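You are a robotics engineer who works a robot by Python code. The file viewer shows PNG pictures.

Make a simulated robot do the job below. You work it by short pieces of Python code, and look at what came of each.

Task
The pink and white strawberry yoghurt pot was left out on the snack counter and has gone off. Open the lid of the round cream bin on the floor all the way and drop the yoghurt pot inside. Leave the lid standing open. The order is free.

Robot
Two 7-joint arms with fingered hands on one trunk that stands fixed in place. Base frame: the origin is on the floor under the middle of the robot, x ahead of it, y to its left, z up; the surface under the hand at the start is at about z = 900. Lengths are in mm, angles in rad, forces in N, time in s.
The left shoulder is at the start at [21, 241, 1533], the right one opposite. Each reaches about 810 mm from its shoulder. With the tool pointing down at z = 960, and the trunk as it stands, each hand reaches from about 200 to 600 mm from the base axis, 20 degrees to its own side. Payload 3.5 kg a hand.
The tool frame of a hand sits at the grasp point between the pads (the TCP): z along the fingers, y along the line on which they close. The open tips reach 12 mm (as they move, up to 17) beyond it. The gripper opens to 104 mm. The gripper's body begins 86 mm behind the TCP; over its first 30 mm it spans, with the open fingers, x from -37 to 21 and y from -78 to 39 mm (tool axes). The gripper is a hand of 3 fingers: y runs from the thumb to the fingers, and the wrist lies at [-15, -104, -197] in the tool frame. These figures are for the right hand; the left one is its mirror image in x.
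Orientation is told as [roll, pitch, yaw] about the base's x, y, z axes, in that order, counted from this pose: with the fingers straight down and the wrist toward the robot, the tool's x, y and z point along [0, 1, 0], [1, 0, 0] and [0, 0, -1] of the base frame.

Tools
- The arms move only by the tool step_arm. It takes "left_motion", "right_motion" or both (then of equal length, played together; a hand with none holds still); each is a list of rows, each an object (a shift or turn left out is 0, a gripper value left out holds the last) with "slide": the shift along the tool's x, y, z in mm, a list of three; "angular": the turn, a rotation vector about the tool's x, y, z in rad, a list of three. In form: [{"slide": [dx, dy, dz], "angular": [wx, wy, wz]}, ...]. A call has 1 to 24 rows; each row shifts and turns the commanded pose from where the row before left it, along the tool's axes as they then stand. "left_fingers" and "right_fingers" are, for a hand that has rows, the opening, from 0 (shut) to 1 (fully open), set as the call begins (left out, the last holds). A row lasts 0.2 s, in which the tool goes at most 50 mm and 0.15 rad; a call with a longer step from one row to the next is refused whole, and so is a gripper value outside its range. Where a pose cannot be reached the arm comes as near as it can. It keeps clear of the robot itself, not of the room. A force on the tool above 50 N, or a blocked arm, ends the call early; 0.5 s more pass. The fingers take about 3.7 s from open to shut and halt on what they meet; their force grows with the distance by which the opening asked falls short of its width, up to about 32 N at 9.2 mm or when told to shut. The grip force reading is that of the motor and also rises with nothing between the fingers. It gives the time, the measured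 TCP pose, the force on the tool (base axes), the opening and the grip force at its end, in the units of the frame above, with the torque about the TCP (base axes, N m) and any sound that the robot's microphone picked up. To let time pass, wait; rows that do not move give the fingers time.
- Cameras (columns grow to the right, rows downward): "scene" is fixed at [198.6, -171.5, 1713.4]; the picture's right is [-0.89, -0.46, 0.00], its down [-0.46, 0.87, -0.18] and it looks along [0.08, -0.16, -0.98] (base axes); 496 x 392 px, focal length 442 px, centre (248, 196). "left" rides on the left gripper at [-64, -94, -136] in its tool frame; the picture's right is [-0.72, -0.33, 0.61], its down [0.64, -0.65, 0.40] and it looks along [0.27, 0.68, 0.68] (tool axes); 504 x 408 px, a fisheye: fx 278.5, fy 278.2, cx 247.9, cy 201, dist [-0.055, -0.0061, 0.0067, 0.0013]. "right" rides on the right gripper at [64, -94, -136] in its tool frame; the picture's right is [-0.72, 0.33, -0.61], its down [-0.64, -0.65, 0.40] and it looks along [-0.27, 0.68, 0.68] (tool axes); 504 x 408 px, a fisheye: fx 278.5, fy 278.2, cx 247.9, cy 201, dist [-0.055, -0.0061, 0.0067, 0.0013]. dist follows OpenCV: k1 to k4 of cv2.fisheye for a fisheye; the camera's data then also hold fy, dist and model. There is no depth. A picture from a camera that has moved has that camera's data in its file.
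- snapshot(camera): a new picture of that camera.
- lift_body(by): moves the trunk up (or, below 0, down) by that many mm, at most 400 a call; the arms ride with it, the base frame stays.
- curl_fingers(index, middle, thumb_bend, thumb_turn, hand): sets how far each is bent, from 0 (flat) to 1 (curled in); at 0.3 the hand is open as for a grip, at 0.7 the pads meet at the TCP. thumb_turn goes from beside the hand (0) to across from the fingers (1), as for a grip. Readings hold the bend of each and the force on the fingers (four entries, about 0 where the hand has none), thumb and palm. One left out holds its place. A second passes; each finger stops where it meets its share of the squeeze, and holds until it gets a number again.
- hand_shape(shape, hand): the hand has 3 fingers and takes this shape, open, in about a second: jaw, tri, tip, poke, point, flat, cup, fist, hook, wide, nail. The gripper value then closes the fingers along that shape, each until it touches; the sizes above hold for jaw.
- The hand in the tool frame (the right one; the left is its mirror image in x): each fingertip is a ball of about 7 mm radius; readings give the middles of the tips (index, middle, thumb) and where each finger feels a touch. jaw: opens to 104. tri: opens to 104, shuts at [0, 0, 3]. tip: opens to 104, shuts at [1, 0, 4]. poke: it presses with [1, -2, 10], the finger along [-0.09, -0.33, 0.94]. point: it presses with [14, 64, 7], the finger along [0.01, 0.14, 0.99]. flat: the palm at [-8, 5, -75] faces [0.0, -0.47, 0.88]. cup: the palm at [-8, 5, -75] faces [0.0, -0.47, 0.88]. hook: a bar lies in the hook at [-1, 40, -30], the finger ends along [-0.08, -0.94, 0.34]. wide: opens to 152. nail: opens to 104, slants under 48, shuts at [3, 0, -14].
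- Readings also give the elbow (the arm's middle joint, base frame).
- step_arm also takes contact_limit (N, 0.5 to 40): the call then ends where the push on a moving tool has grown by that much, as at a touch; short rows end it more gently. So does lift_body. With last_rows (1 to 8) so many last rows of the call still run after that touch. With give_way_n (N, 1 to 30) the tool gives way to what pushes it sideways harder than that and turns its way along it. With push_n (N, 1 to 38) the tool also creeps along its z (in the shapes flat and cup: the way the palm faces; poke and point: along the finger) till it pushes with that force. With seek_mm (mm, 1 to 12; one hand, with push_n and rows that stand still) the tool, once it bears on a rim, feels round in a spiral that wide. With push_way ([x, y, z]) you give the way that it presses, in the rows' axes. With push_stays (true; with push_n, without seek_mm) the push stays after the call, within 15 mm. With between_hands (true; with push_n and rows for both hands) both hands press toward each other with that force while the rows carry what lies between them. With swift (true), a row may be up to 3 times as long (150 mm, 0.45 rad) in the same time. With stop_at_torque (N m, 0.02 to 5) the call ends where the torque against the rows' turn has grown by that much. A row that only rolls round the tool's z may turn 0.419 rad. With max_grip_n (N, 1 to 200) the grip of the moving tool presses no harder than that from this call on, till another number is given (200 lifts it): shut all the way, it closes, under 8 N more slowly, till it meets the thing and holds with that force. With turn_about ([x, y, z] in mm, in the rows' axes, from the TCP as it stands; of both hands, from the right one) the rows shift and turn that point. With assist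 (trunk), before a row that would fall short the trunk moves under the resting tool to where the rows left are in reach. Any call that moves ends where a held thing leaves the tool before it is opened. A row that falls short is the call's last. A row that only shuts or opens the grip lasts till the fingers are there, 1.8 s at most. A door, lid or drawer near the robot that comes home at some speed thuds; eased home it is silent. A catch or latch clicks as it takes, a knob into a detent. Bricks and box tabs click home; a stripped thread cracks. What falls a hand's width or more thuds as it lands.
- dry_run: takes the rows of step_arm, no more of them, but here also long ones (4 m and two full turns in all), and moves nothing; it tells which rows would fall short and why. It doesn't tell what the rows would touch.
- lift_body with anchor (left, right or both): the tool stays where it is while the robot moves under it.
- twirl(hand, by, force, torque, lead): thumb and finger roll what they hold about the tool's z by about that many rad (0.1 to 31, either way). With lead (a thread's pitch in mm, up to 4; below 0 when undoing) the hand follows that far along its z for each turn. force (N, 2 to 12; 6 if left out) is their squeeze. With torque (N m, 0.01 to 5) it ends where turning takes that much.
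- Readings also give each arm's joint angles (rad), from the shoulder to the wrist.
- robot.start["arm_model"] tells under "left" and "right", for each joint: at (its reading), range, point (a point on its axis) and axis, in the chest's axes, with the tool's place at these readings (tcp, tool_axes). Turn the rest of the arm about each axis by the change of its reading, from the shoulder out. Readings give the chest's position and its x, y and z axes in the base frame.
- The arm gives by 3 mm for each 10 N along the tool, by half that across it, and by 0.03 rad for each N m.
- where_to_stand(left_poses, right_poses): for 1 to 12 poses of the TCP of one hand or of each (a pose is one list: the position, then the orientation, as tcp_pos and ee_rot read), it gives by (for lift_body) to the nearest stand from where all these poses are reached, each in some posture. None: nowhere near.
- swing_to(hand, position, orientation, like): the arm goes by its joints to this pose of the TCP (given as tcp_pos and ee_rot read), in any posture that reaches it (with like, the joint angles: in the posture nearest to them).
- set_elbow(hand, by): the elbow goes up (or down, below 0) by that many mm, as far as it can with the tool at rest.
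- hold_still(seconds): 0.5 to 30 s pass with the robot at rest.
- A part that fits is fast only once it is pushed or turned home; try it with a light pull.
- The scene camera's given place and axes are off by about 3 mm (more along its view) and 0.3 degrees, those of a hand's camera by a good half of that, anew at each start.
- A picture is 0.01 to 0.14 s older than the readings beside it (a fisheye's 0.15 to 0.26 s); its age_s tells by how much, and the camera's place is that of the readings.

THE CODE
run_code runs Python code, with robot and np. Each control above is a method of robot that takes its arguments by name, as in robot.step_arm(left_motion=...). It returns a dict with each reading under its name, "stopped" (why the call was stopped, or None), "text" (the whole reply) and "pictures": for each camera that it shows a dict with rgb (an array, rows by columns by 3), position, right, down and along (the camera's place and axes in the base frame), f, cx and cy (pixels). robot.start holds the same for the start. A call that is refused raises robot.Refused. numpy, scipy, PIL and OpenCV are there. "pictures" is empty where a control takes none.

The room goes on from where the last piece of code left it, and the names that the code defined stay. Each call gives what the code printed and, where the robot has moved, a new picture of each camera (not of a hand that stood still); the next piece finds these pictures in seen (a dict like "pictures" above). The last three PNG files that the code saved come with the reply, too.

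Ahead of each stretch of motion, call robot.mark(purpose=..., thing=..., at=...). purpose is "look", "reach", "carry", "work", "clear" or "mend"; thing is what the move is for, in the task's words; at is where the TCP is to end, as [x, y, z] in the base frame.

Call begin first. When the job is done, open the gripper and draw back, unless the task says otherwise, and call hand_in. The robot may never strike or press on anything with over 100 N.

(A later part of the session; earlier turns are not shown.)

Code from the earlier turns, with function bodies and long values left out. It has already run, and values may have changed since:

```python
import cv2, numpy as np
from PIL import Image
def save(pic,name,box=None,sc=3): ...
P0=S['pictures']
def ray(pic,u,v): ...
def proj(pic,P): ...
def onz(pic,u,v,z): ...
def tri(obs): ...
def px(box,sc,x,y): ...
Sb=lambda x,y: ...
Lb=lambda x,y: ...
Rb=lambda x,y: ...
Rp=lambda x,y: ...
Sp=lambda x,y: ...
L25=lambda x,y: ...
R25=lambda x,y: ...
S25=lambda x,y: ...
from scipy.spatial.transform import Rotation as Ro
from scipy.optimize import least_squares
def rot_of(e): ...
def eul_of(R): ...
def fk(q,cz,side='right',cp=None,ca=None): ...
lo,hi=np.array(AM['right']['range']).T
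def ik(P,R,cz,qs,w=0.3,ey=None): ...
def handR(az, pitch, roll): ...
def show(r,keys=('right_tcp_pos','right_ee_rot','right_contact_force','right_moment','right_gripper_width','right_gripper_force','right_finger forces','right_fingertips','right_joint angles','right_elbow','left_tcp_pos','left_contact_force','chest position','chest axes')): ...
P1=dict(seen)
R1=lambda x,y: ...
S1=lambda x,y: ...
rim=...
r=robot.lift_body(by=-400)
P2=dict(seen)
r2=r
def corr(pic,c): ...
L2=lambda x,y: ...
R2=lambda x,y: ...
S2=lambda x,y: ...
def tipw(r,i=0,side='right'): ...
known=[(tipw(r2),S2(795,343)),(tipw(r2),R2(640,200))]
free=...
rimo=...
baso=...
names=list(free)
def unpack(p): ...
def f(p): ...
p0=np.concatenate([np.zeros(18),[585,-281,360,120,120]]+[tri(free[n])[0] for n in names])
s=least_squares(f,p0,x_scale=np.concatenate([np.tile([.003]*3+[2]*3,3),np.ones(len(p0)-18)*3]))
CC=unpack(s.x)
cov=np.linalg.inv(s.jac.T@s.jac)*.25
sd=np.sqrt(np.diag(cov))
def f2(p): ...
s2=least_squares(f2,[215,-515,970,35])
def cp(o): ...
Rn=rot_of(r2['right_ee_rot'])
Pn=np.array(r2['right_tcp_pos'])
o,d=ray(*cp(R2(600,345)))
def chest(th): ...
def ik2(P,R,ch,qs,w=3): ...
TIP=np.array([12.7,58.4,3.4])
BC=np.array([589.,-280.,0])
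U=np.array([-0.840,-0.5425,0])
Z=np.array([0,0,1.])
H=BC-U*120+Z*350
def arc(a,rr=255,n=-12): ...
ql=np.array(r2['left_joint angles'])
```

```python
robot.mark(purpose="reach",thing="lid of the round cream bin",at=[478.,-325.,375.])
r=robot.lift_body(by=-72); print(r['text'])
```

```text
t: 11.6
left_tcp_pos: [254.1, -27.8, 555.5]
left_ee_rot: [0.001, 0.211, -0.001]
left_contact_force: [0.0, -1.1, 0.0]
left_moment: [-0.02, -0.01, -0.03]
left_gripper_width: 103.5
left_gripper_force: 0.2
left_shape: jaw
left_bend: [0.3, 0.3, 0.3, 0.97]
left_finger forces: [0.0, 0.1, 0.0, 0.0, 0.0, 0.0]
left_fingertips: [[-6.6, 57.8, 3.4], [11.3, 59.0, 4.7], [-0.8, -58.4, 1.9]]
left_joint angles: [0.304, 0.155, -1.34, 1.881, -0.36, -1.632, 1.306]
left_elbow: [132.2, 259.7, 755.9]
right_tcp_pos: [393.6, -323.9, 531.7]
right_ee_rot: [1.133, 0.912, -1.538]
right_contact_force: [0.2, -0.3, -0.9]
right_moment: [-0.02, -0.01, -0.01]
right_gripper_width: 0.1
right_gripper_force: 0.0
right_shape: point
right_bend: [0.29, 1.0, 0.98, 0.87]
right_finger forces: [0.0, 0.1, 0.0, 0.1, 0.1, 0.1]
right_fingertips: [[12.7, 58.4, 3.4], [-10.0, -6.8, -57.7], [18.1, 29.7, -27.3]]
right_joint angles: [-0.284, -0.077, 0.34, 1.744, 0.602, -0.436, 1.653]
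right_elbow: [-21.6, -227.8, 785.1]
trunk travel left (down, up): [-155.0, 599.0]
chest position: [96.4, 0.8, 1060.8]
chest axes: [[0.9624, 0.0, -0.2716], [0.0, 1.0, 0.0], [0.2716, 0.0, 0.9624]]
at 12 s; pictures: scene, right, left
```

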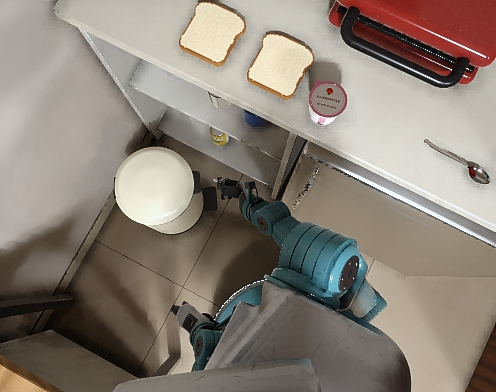

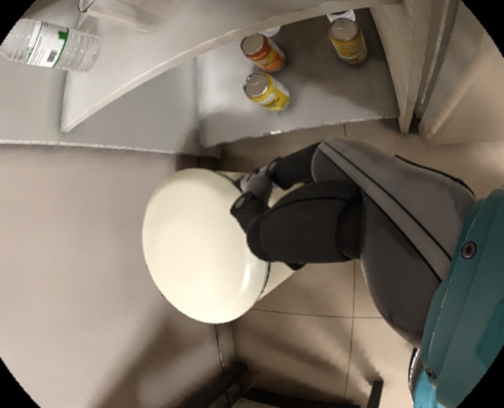

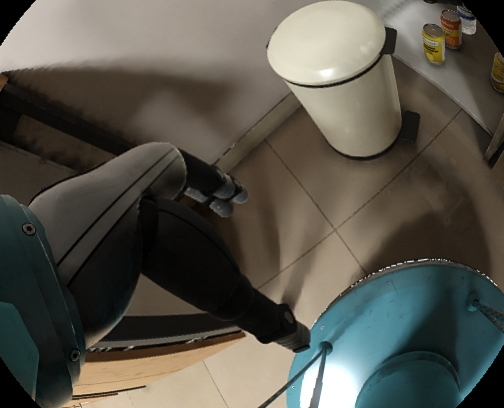

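```python
P3=dict(seen); r3=r
for k in P3: P3[k]['name']=k
save(P3['left'],'a.png',(255,0,435,170),7)
save(P3['right'],'b.png',(135,155,315,330),6)
def pose(r): return np.array(r['right_tcp_pos'],float),rot_of(r['right_ee_rot'])
def rows_of(P,R,targets):
    rows=[]
    for Pn,Rn in targets:
        rows.append({'slide':[float(v) for v in R.T@(Pn-P)],'angular':[float(v) for v in Ro.from_matrix(R.T@Rn).as_rotvec()]}); P,R=Pn,Rn
    return rows
def slerp(Ra,Rb,s): return Ra@Ro.from_rotvec(s*Ro.from_matrix(Ra.T@Rb).as_rotvec()).as_matrix()
def bez(pts,s):
    pts=[np.array(p,float) for p in pts]
    while len(pts)>1: pts=[a+(b-a)*s for a,b in zip(pts,pts[1:])]
    return pts[0]
ease=lambda s:s*s*(3-2*s)
def chof(r): return np.array(r['chest position']),np.array(r['chest axes']).T
ch=chof(r)
for att in [(20,26,160),(20,22,150)]:
    T=[];q=np.array(r['right_joint angles'])
    for tip,dp in ((arc(0,290,60),0),(arc(0,290,-22),0),(arc(0,255,-28),0),(arc(30),5),(arc(60),12),(arc(90),20),(arc(108),22)):
        R=handR(att[0],att[1]-dp,att[2]);P=tip-R@TIP;T.append((P,R))
        q,e=ik2(P,R,ch,q); pts=fk(q,0,cp=ch[0],ca=ch[1])[2]
        print('   ',tip.round(),round(e,1),q.round(2),'elb',pts[3].round(),'wr',pts[5].round())
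    print(robot.dry_run(right_motion=rows_of(*pose(r),T))['text'])
```

```text
[ 446. -372.  410.] 0.0 [ 0.09 -0.09  0.45  1.41  0.31 -0.72  1.92] elb [  85. -225.  754.] wr [ 308. -336.  627.]
    [ 446. -372.  328.] 0.1 [ 0.26  0.04  0.35  0.83  0.56 -0.36  1.74] elb [ 137. -262.  754.] wr [ 308. -335.  545.]
    [ 476. -353.  322.] 0.0 [ 0.38  0.03  0.36  0.66  0.51 -0.29  1.75] elb [ 174. -258.  759.] wr [ 337. -317.  539.]
    [ 499. -338.  467.] 0.1 [ 0.14 -0.19  0.44  1.57  0.23 -0.82  1.97] elb [ 101. -196.  756.] wr [ 344. -308.  673.]
    [ 574. -290.  565.] 0.0 [ 0.26 -0.3   0.38  1.76  0.09 -0.98  2.07] elb [ 137. -161.  764.] wr [ 396. -268.  753.]
    [ 680. -221.  605.] 0.0 [ 0.51 -0.38  0.35  1.5  -0.04 -0.81  2.16] elb [ 208. -138.  785.] wr [ 478. -208.  769.]
    [ 746. -178.  596.] 0.1 [ 0.74 -0.37  0.39  1.09 -0.16 -0.58  2.27] elb [ 267. -140.  813.] wr [ 540. -166.  753.]
every row is in reach
right fingertips at the last pose, as now bent (base frame): [[748.0, -180.0, 595.0], [680.0, -157.0, 653.0], [720.0, -185.0, 626.0]]
    [ 446. -372.  410.] 0.0 [ 0.03 -0.1   0.42  1.36  0.4  -0.47  1.72] elb [  68. -221.  757.] wr [ 280. -320.  603.]
    [ 446. -372.  328.] 0.3 [ 0.23  0.17 -0.06  0.7   0.62  0.    1.95] elb [ 132. -290.  757.] wr [ 280. -320.  521.]
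    [ 476. -353.  322.] 0.1 [ 0.39  0.14 -0.15  0.48  0.63  0.09  2.  ] elb [ 179. -279.  762.] wr [ 309. -301.  515.]
    [ 499. -338.  467.] 0.1 [ 0.02 -0.04  0.22  1.53  0.18 -0.53  2.14] elb [  67. -233.  756.] wr [ 318. -292.  647.]
    [ 574. -290.  565.] 0.0 [ 0.13 -0.17  0.2   1.74  0.05 -0.71  2.19] elb [ 101. -194.  756.] wr [ 373. -251.  725.]
    [ 680. -221.  605.] 0.0 [ 0.41 -0.3   0.2   1.47 -0.11 -0.57  2.25] elb [ 184. -156.  772.] wr [ 459. -189.  739.]
    [ 746. -178.  596.] 0.1 [ 0.68 -0.36  0.32  1.04 -0.3  -0.35  2.34] elb [ 254. -141.  805.] wr [ 522. -148.  723.]
every row is in reach
right fingertips at the last pose, as now bent (base frame): [[748.0, -180.0, 595.0], [674.0, -151.0, 640.0], [716.0, -181.0, 622.0]]
at 12 s; pictures: scene, a.png, b.png
```

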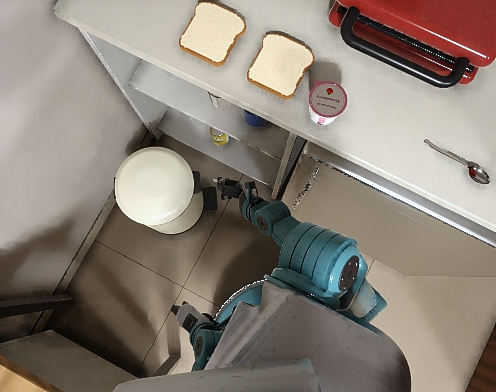

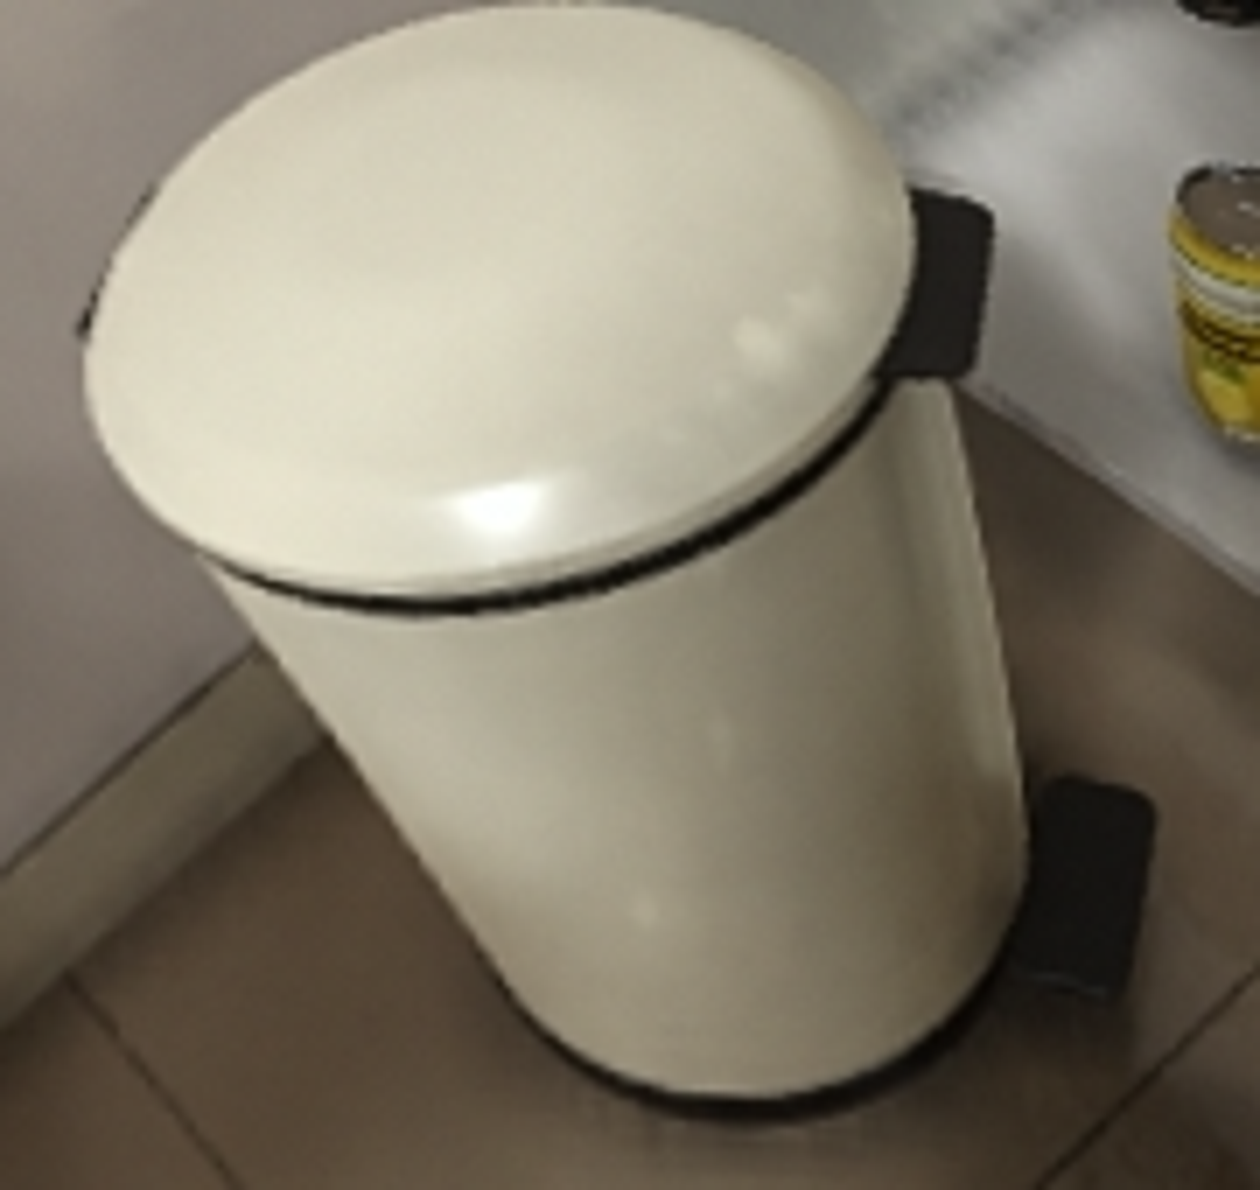

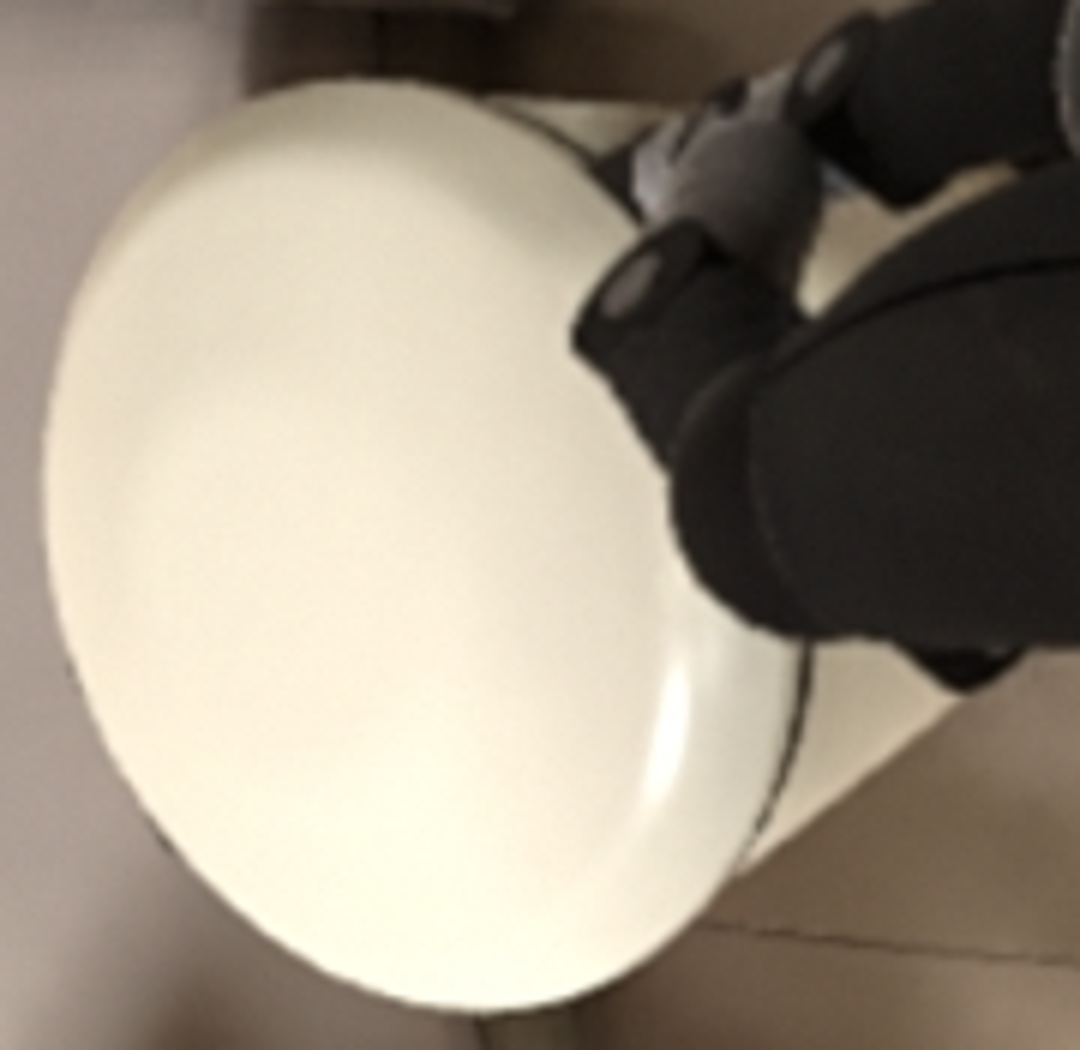

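```python
L3=lambda x,y:(P3['left'],)+px((255,0),7,x,y)
R3=lambda x,y:(P3['right'],)+px((135,155),6,x,y)
free['tabA'].append(L3(998,205)); free['tabB'].append(L3(978,366)); free['hA'].append(L3(150,186)); free['hB'].append(L3(77,330))
rimo+=[L3(260,584),L3(410,606),L3(580,585),L3(720,535),L3(820,462),L3(875,395),R3(510,108),R3(575,150),R3(805,680),R3(785,770),R3(760,828)]
s=least_squares(f,s.x,x_scale=np.concatenate([np.tile([.003]*3+[2]*3,3),np.ones(len(p0)-18)*3]))
CC=unpack(s.x);print('rms',s.fun.std(),abs(s.fun).max(),'bin',s.x[18:23])
FP={n:s.x[23+3*i:26+3*i] for i,n in enumerate(names)};print(FP)
RL=handR(20,25,158)
P,R=pose(r); t0=P+R@TIP; t1=arc(0,282,-24)
n=10;T=[]
for i in range(1,n+1):
    u=ease(i/n); Rn=slerp(R,RL,u); T.append((bez([t0,arc(0,312,-10),t1],u)-Rn@TIP,Rn))
r=robot.step_arm(right_motion=rows_of(P,R,T)); show(r); print('tip',tipw(r),t1)
sl=robot.snapshot(camera='left')['pictures']['left']; sl['name']='left'
save(sl,'a.png',(340,0,470,110),8)
```

```text
rms 0.33050696060768053 1.1132709611077622 bin [ 588.921 -281.059  345.969  125.285  122.816]
{'tabA': array([ 484.441, -388.078,  355.358]), 'tabB': array([ 447.902, -329.564,  356.277]), 'hA': array([ 712.664, -245.895,  358.749]), 'hB': array([ 675.372, -187.948,  360.241]), 'tile': array([397.968, -20.249,   0.012]), 'pedA': array([ 462.163, -412.368,   54.546]), 'pedB': array([ 418.499, -337.593,   44.539])}
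stopped: None
right_tcp_pos [459.5, -329.0, 369.9]
right_ee_rot [0.682, 1.001, -2.025]
right_contact_force [-0.3, 0.4, -0.1]
right_moment [-0.01, 0.03, -0.01]
right_gripper_width 0.1
right_gripper_force 0.1
right_finger forces [0.1, 0.0, 0.1, 0.0, 0.0, 0.0]
right_fingertips [[12.7, 58.4, 3.4], [-10.0, -6.8, -57.7], [18.1, 29.7, -27.3]]
right_joint angles [0.278, 0.072, 0.257, 0.747, 0.653, -0.248, 1.712]
right_elbow [147.4, -268.6, 752.7]
left_tcp_pos [254.5, -27.3, 554.4]
left_contact_force [0.1, 0.1, 0.8]
chest position [96.6, 0.8, 1061.1]
chest axes [[0.9624, 0.0, -0.2715], [0.0, 1.0, 0.0], [0.2715, 0.0, 0.9624]]
tip [ 454.481 -366.636  323.621] [ 452.92  -367.885  326.   ]
at 14 s; pictures: scene, right, a.png
```

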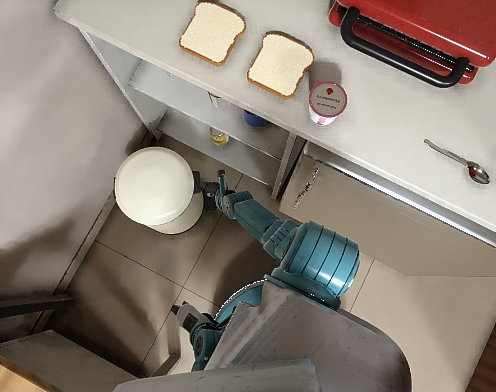

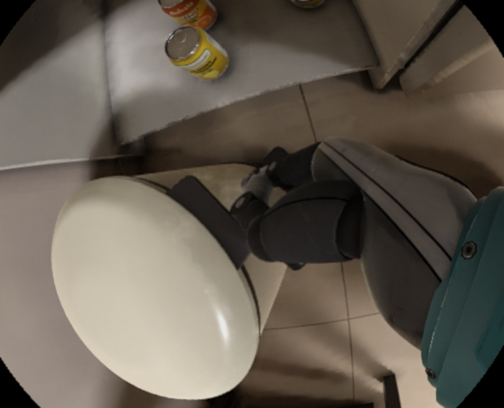

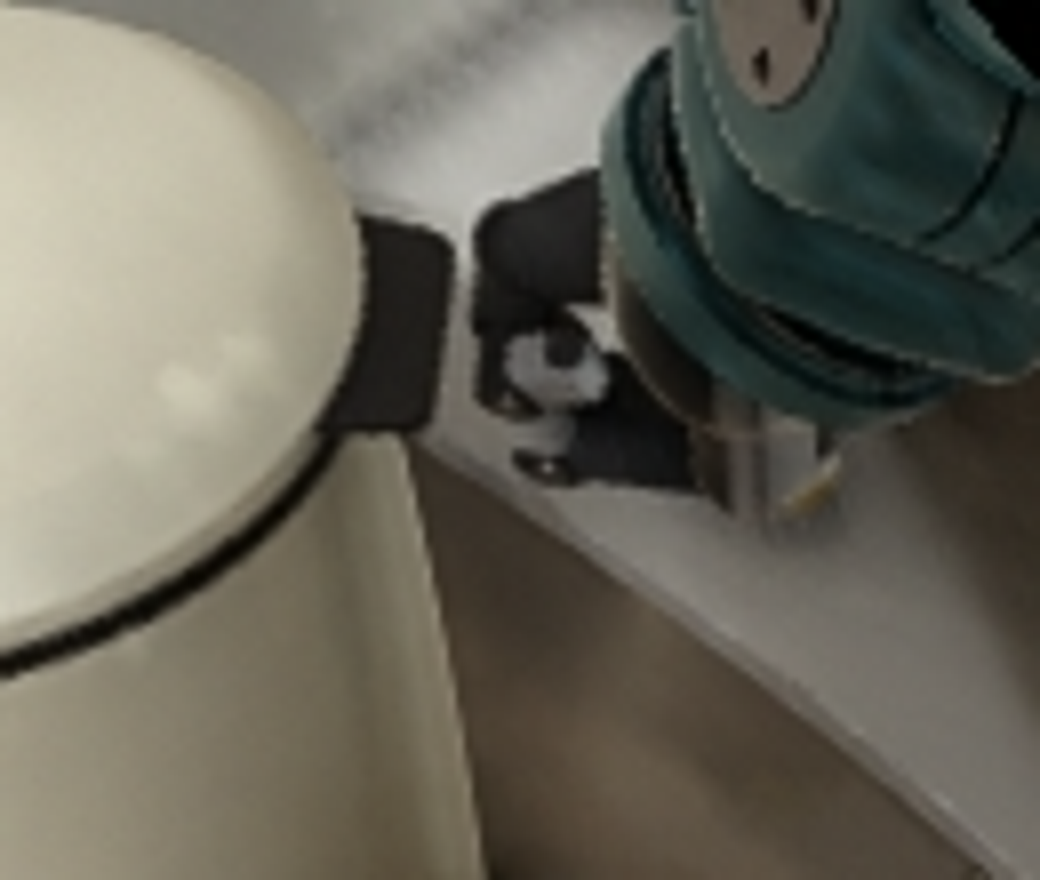

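```python
from PIL import ImageDraw
P4=dict(seen);P4['left']=sl;r4=r
for k in P4: P4[k]['name']=k
def over(pic,name,box,sc,pts,gam=0.6):
    im=Image.fromarray(((np.asarray(pic['rgb'])/255.)**gam*255).astype(np.uint8)).crop(box)
    im=im.resize((int(im.width*sc),int(im.height*sc)),Image.BICUBIC);d=ImageDraw.Draw(im)
    pc=corr(pic,CC[pic['name']])
    for X,col in pts:
        for u in (proj(pc,X)+.5-box[:2])*sc: d.ellipse([u[0]-3,u[1]-3,u[0]+3,u[1]+3],fill=col)
    im.save(name)
P,R=pose(r)
pts=[(tipw(r,0),'red'),(tipw(r,1),'lime'),(tipw(r,2),'blue'),(P+R@[14,9,-27],'cyan'),(np.array([FP['tabA'],FP['tabB']]),'yellow'),
     (np.array([[588.9+125.3*np.cos(a),-281+125.3*np.sin(a),346] for a in np.linspace(0,6.28,60)]),'magenta')]
over(P4['right'],'a.png',(150,135,340,300),6,pts)
over(P4['left'],'b.png',(360,0,460,85),11,pts)
over(P4['scene'],'c.png',(170,155,250,220),13,pts)
for X in [tipw(r,0),tipw(r,1),tipw(r,2),P+R@[14,9,-27]]: print(X.round(1),np.hypot(*(X-BC)[:2]).round(1))
```

```text
[ 454.5 -366.6  323.6] 160.0
[ 407.2 -335.5  396.4] 190.0
[ 437.6 -366.7  362.5] 174.5
[ 440.8 -353.2  378.4] 165.3
at 14 s; pictures: a.png, b.png, c.png
```

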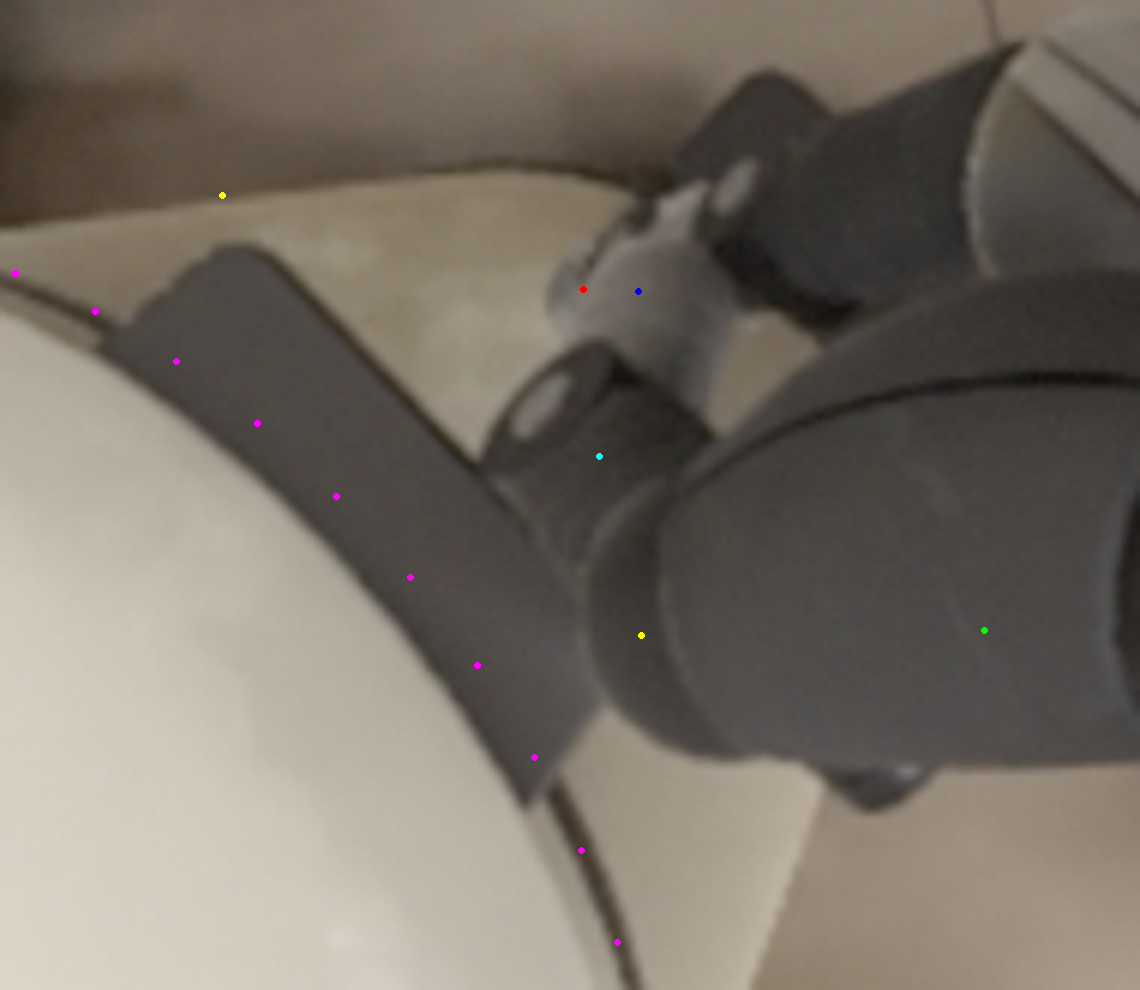

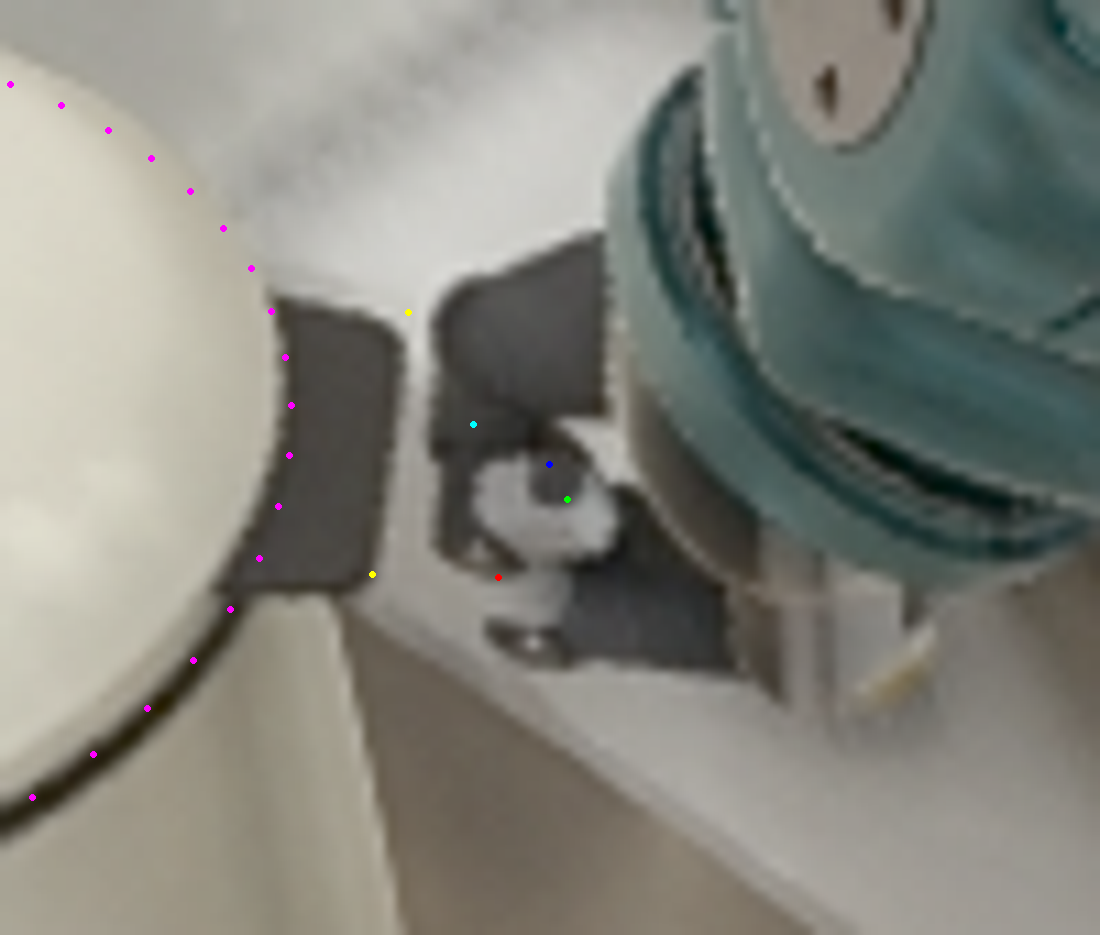

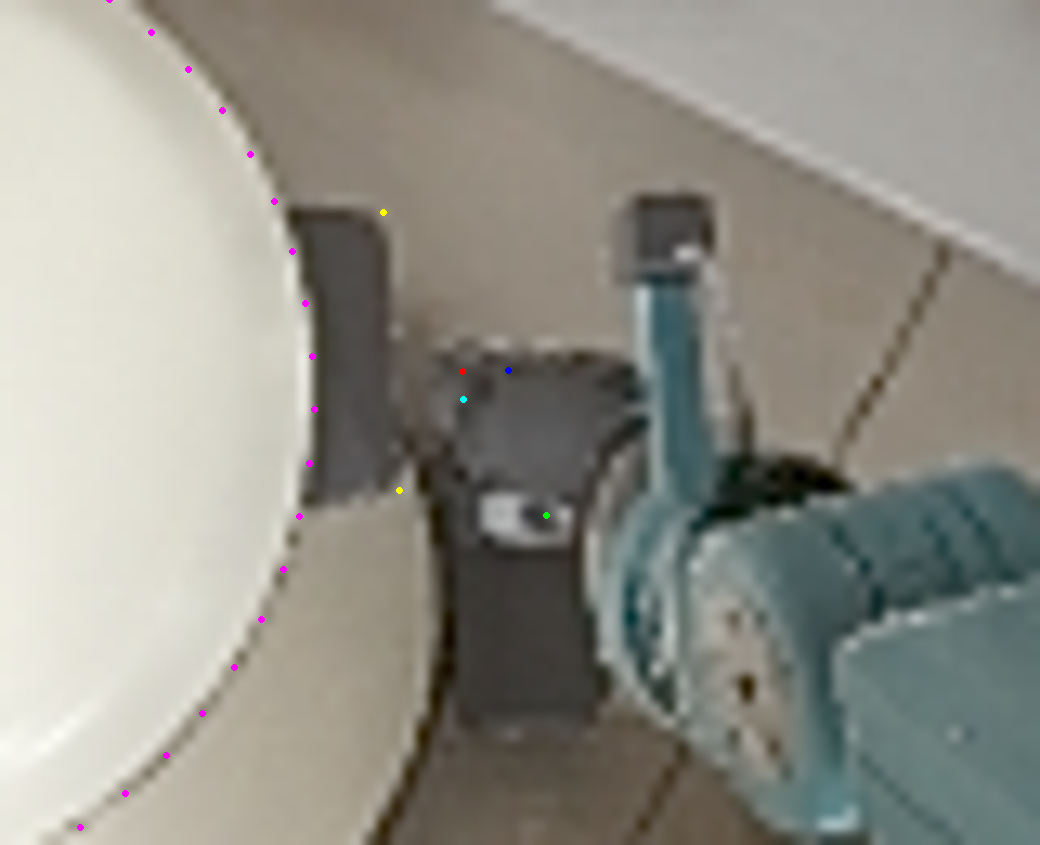

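```python
R4=lambda x,y:(P4['right'],)+px((150,135),6,x,y)
L4=lambda x,y:(P4['left'],)+px((360,0),11,x,y)
S4=lambda x,y:(P4['scene'],)+px((170,155),13,x,y)
free['tabA'].append(R4(238,232))
free['rootA']=[R4(98,350),L4(271,294),S4(288,207)]
free['rootB']=[R4(527,808),L4(220,590),S4(303,506)]
rimo+=[R4(15,285),R4(95,320),R4(560,795),R4(600,880),R4(628,970)]
known.append((tipw(r4),L4(510,590)))
names=list(free)
p0=np.concatenate([s.x[:23]]+[tri([cp(o) for o in free[n]])[0] for n in names])
s=least_squares(f,p0,x_scale=np.concatenate([np.tile([.003]*3+[2]*3,3),np.ones(len(p0)-18)*3]))
CC=unpack(s.x);print(CC,'rms',s.fun.std(),abs(s.fun).max(),'bin',s.x[18:23])
FP={n:s.x[23+3*i:26+3*i] for i,n in enumerate(names)}
BC=np.array([*s.x[18:20],0]);U=(FP['tabA']+FP['tabB']-FP['hA']-FP['hB']);U[2]=0;U/=np.linalg.norm(U);V=np.cross(Z,U);print(U)
bf=lambda X:np.array([(X-BC)@U,(X-BC)@V,X[2]]).round(1)
for n in FP: print(n,bf(FP[n]))
for X in [tipw(r,0),tipw(r,1),tipw(r,2),P+R@[14,9,-27]]: print(bf(X))
print('edge',bf(onz(*cp(R4(290,278)),352)),bf(onz(*cp(R4(470,452)),352)))
```

```text
{'scene': array([-0.004,  0.   , -0.001,  0.575,  0.949, -0.655]), 'left': array([-0.003,  0.004,  0.001, -1.369, -0.502, -1.246]), 'right': array([-0.006,  0.002, -0.002,  1.148, -0.413,  0.421])} rms 0.35332741524786326 1.1607269273253635 bin [ 589.789 -281.141  346.926  126.185  123.653]
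[-0.854 -0.52   0.   ]
tabA [145.9  32.9 359. ]
tabB [146.2 -33.6 358. ]
hA [-123.8   34.1  359. ]
hB [-122.3  -34.8  360.5]
tile [  27.2 -323.3    0. ]
pedA [177.   44.2  56.8]
pedB [175.3 -42.3  47.1]
rootA [120.6  37.7 356. ]
rootB [120.4 -37.5 354.4]
[160.    2.6 323.6]
[184.2 -48.6 396.4]
[174.5  -6.2 362.5]
[164.7 -16.  378.4]
edge [143.9  26.3 352. ] [145.4  -3.1 352. ]
at 14 s; pictures: none, as the robot has not moved
```

```python
H=BC-U*121+Z*353
P,R=pose(r); t0=P+R@TIP; t1=BC+U*136.5+Z*334.5
robot.mark(purpose="reach",thing="tab of the bin's lid",at=[float(v) for v in t1-R@TIP])
T=[(bez([t0,BC+U*152+Z*334.5,t1],i/5)-R@TIP,R) for i in range(1,6)]
r=robot.step_arm(right_motion=rows_of(P,R,T),contact_limit=3); show(r); print('tip',bf(tipw(r)))
def look():
    out={}
    for k in ('left','right','scene'):
        p=robot.snapshot(camera=k)['pictures'][k];p['name']=k;out[k]=p
    return out
P5=look()
over(P5['left'],'a.png',(360,0,460,85),9,[(tipw(r),'red')])
over(P5['right'],'b.png',(150,115,340,300),5,[(tipw(r),'red')])
```

```text
stopped: None
right_tcp_pos [477.3, -316.7, 380.5]
right_ee_rot [0.682, 1.001, -2.03]
right_contact_force [0.4, -1.2, 0.5]
right_moment [0.01, -0.01, -0.04]
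right_gripper_width 0.1
right_gripper_force 0.0
right_finger forces [0.1, 0.1, 0.0, 0.1, 0.0, 0.0]
right_fingertips [[12.6, 61.2, 1.8], [-10.0, -6.8, -57.7], [18.1, 29.7, -27.3]]
right_joint angles [0.302, -0.002, 0.36, 0.806, 0.461, -0.311, 1.78]
right_elbow [154.3, -251.6, 756.6]
left_tcp_pos [254.5, -27.4, 554.4]
left_contact_force [-0.2, -0.8, -0.6]
chest position [96.5, 0.7, 1061.1]
chest axes [[0.9625, 0.0, -0.2714], [0.0, 1.0, 0.0001], [0.2714, -0.0001, 0.9625]]
tip [141.3   1.7 332.5]
at 15 s; pictures: scene, right, a.png, b.png
```

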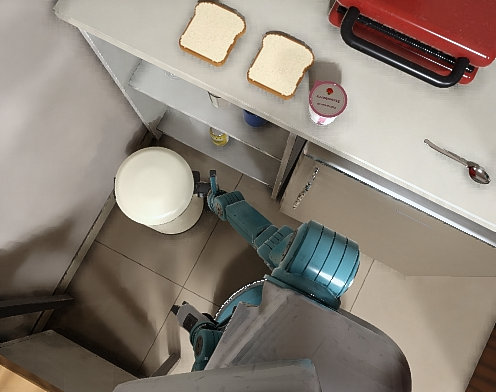

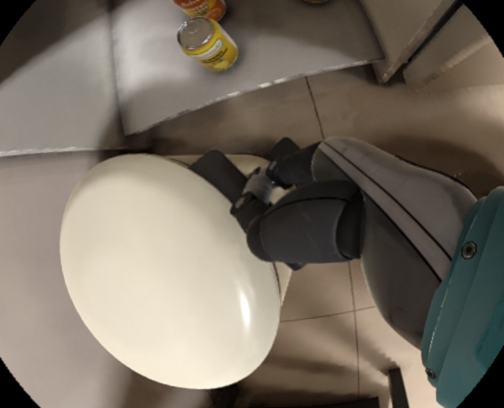

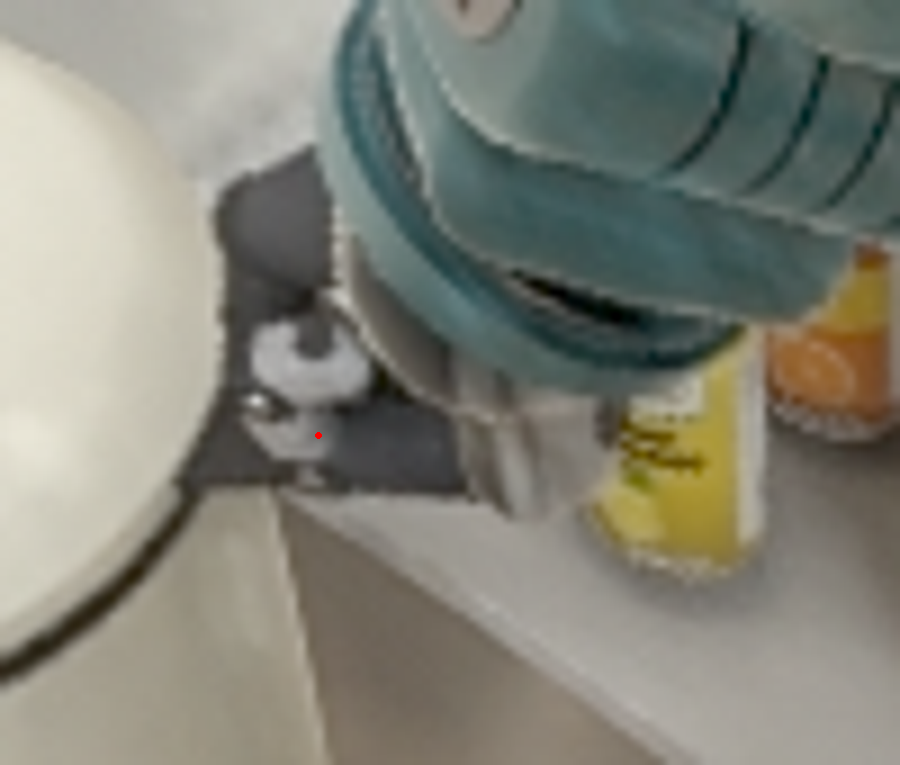

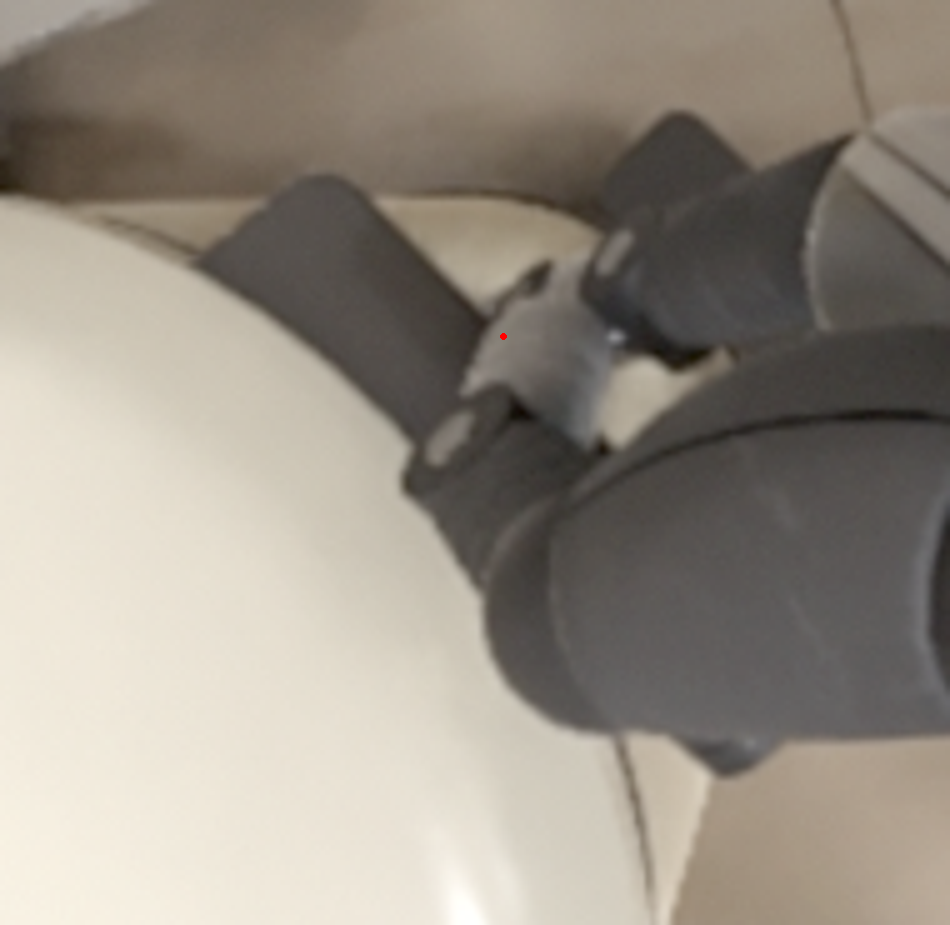

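```python
TIP=np.array([12.6,62,1.7])
def att(phi): return handR(20+4*max(phi,0)/90,25-20*max(phi,0)/90,158)
def arcpose(phi,rr): 
    R=att(phi); return arc(phi,rr,0)-R@TIP,R
robot.mark(purpose="work",thing="lid of the round cream bin",at=[float(v) for v in arcpose(95,253)[0]])
P,R=pose(r)
T=[arcpose(p,rr) for p,rr in [(-4.2,259.5),(-3.4,257.5),(-2,257),(0,257),(3,256.5),(7,256),(12,255),(17,254.5),(23,254),(29,254),(35,254),(40,254),(44,254),(46,254)]]
r=robot.step_arm(right_motion=rows_of(P,R,T)); show(r); print('tip',bf(tipw(r)),bf(arc(46,254,0))); print(r['text'].split('\n')[-1])
P6=look()
over(P6['left'],'a.png',(255,0,460,170),5,[(tipw(r),'red')])
over(P6['right'],'b.png',(150,115,340,300),5,[(tipw(r),'red')])
over(P6['scene'],'c.png',(90,115,250,250),6,[(tipw(r),'red')])
```

```text
stopped: None
right_tcp_pos [541.5, -271.7, 588.3]
right_ee_rot [0.941, 1.113, -1.763]
right_contact_force [0.7, 0.8, -1.2]
right_moment [-0.01, 0.0, 0.01]
right_gripper_width 95.9
right_gripper_force 0.0
right_finger forces [0.8, 0.1, 0.0, 0.1, 0.0, 0.1]
right_fingertips [[14.3, 60.9, -0.1], [-10.0, -6.8, -57.7], [18.1, 29.7, -27.3]]
right_joint angles [0.086, 0.112, 0.049, 1.756, 0.182, -0.846, 2.478]
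right_elbow [88.9, -275.0, 755.5]
left_tcp_pos [254.5, -27.4, 554.4]
left_contact_force [0.0, -0.3, 0.4]
chest position [96.7, 0.8, 1060.6]
chest axes [[0.9623, 0.0, -0.272], [0.0, 1.0, 0.0001], [0.272, -0.0001, 0.9623]]
tip [ 55.3   0.  538.8] [ 55.4   0.  535.7]
chest axes: [[0.9623, 0.0, -0.272], [0.0, 1.0, 0.0001], [0.272, -0.0001, 0.9623]]
at 19 s; pictures: scene, right, a.png, b.png, c.png
```

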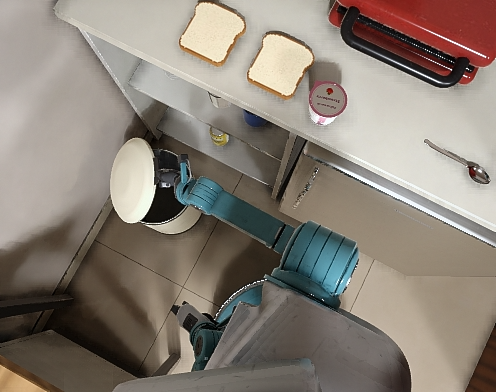

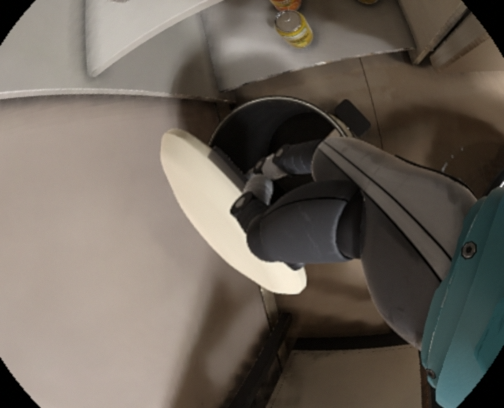

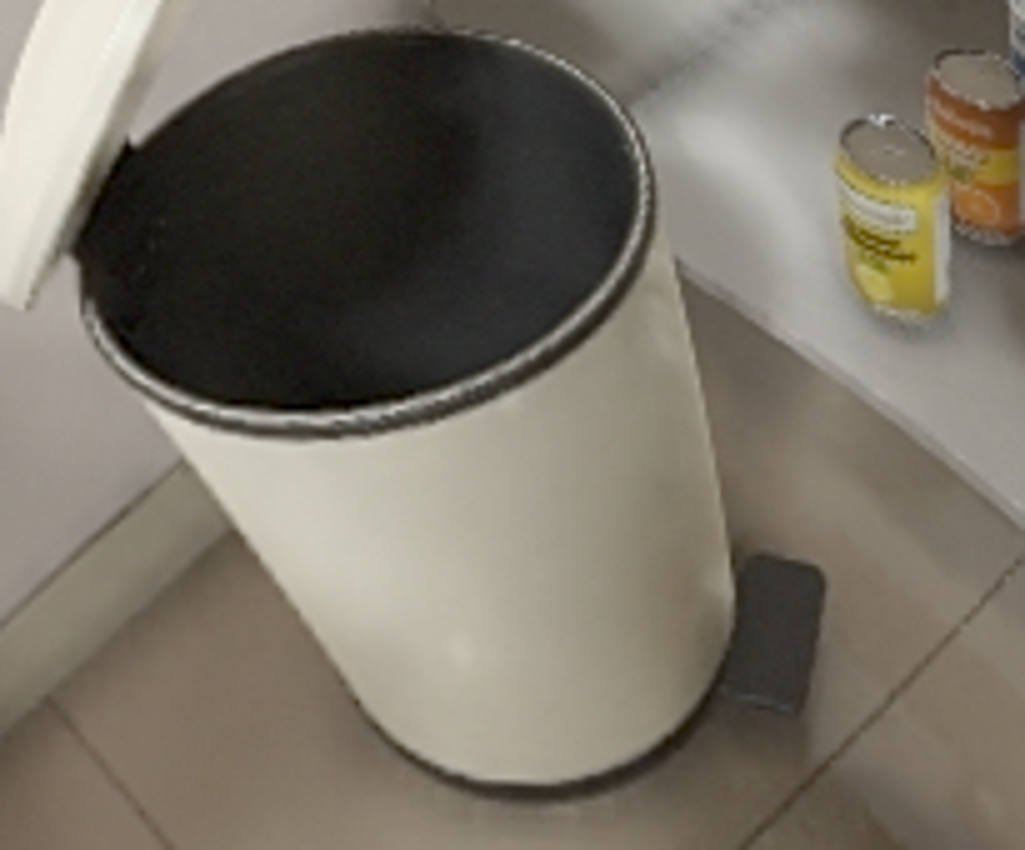

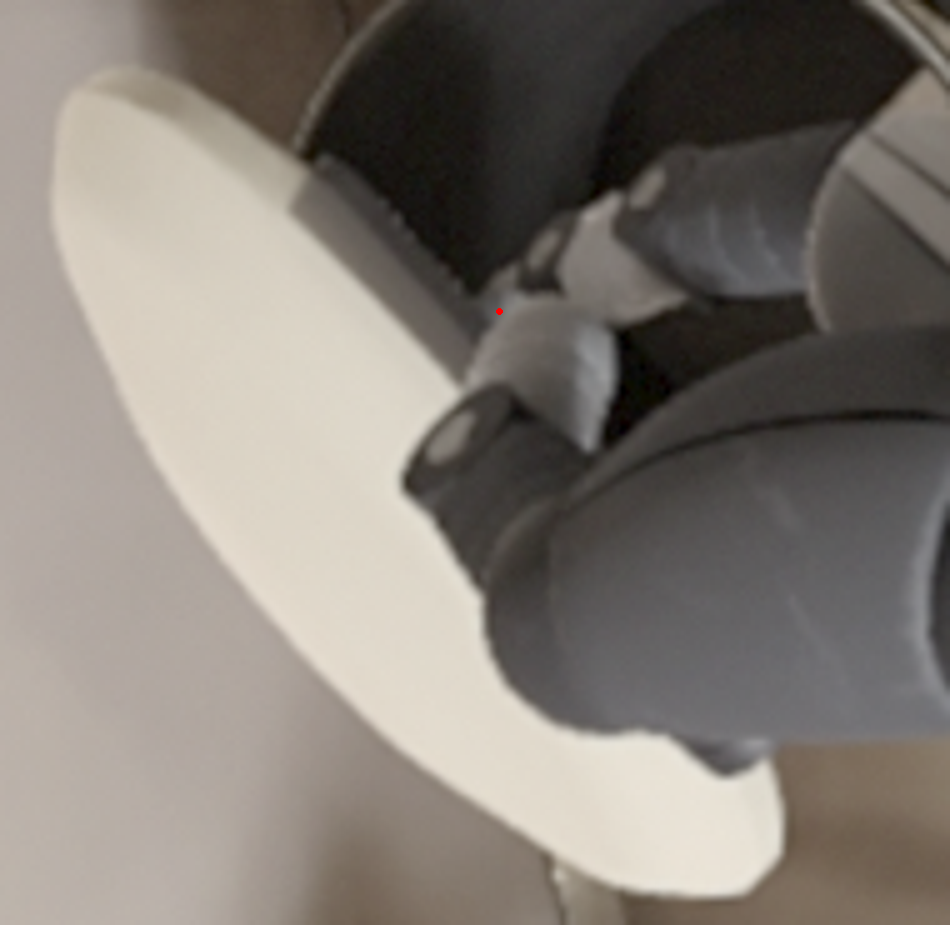

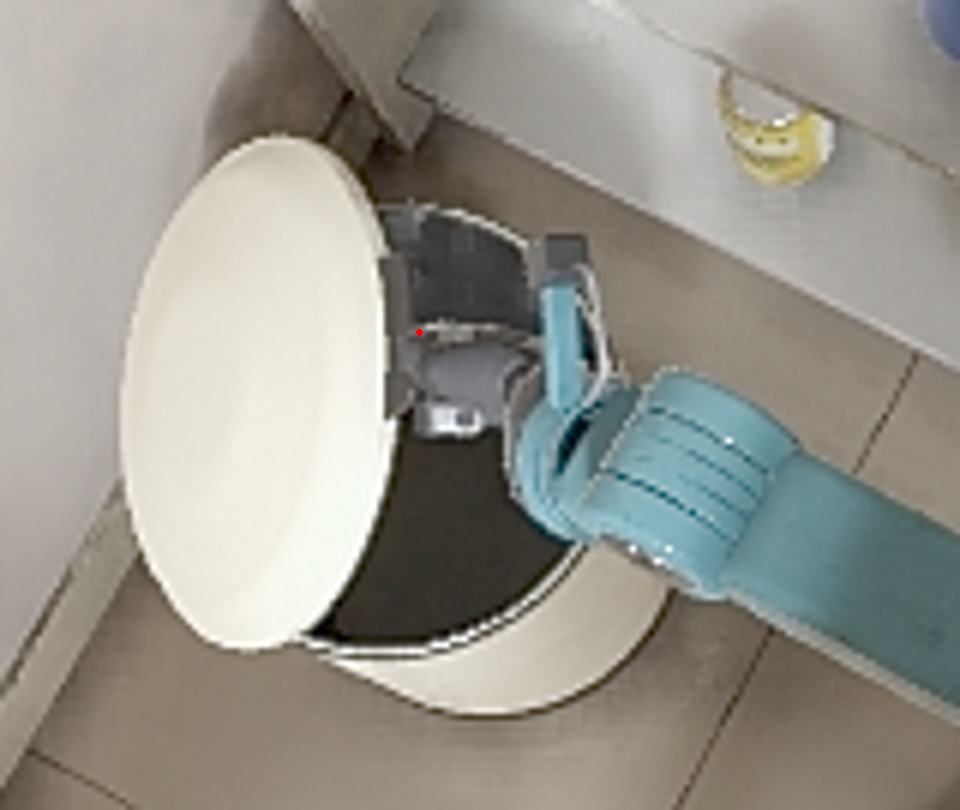

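```python
R6=lambda x,y:(P6['right'],)+px((150,115),5,x,y)
S6=lambda x,y:(P6['scene'],)+px((90,115),6,x,y)
L6=lambda x,y:(P6['left'],)+px((255,0),5,x,y)
def pol(X): 
    a=(X-H)@U;b=(X-H)[2];return round(float(np.hypot(a,b)),1),round(float(np.degrees(np.arctan2(b,a))),1),round(float((X-H)@V),1)
X,e=tri([cp(R6(322,155)),cp(S6(408,256))]);print('tabA',pol(X),e)
X,e=tri([cp(R6(290,210)),cp(S6(381,256))]);print('rootA',pol(X),e)
print('closed tabA',pol(FP['tabA']),'rootA',pol(FP['rootA']),'tip',pol(tipw(r)))
print('hinge',bf(onz(*cp(L6(130,143)),358)),bf(onz(*cp(L6(72,252)),358)))
```

```text
tabA (254.7, 47.4, 36.6) [0.7233102937017512, 0.7233102937016539]
rootA (241.3, 48.9, 37.9) [0.4714343148245315, 0.4714343148245341]
closed tabA (267.0, 1.3, 32.9) rootA (241.6, 0.7, 37.7) tip (256.1, 46.5, 0.0)
hinge [-108.1   25.2  358. ] [-109.5  -45.   358. ]
at 19 s; pictures: none, as the robot has not moved
```

```python
def lidpts(a,Hh,n_list=((126,350),(126,362))):
    out=[]
    Rr=Ro.from_rotvec(-V*np.radians(a)).as_matrix()
    for rad,z in n_list:
        for t in np.linspace(0,2*np.pi,48,endpoint=False):
            out.append(Hh+Rr@(BC+rad*(np.cos(t)*U+np.sin(t)*V)+Z*z-Hh))
    tab=[Hh+Rr@(BC+a_*U+b_*V+Z*z-Hh) for a_ in (121,146) for b_ in (-36,36) for z in (352,358)]
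    return np.array(out),np.array(tab)
a_,b_=lidpts(48,H)
pts=[(a_[:48],'magenta'),(a_[48:],'blue'),(b_,'lime'),(tipw(r),'red')]
over(P6['left'],'a.png',(235,0,335,90),10,pts,0.5)
over(P6['right'],'b.png',(150,115,320,300),6,pts,0.5)
over(P6['scene'],'c.png',(100,130,200,230),10,pts,0.7)
```

```text
at 19 s; pictures: a.png, b.png, c.png
```

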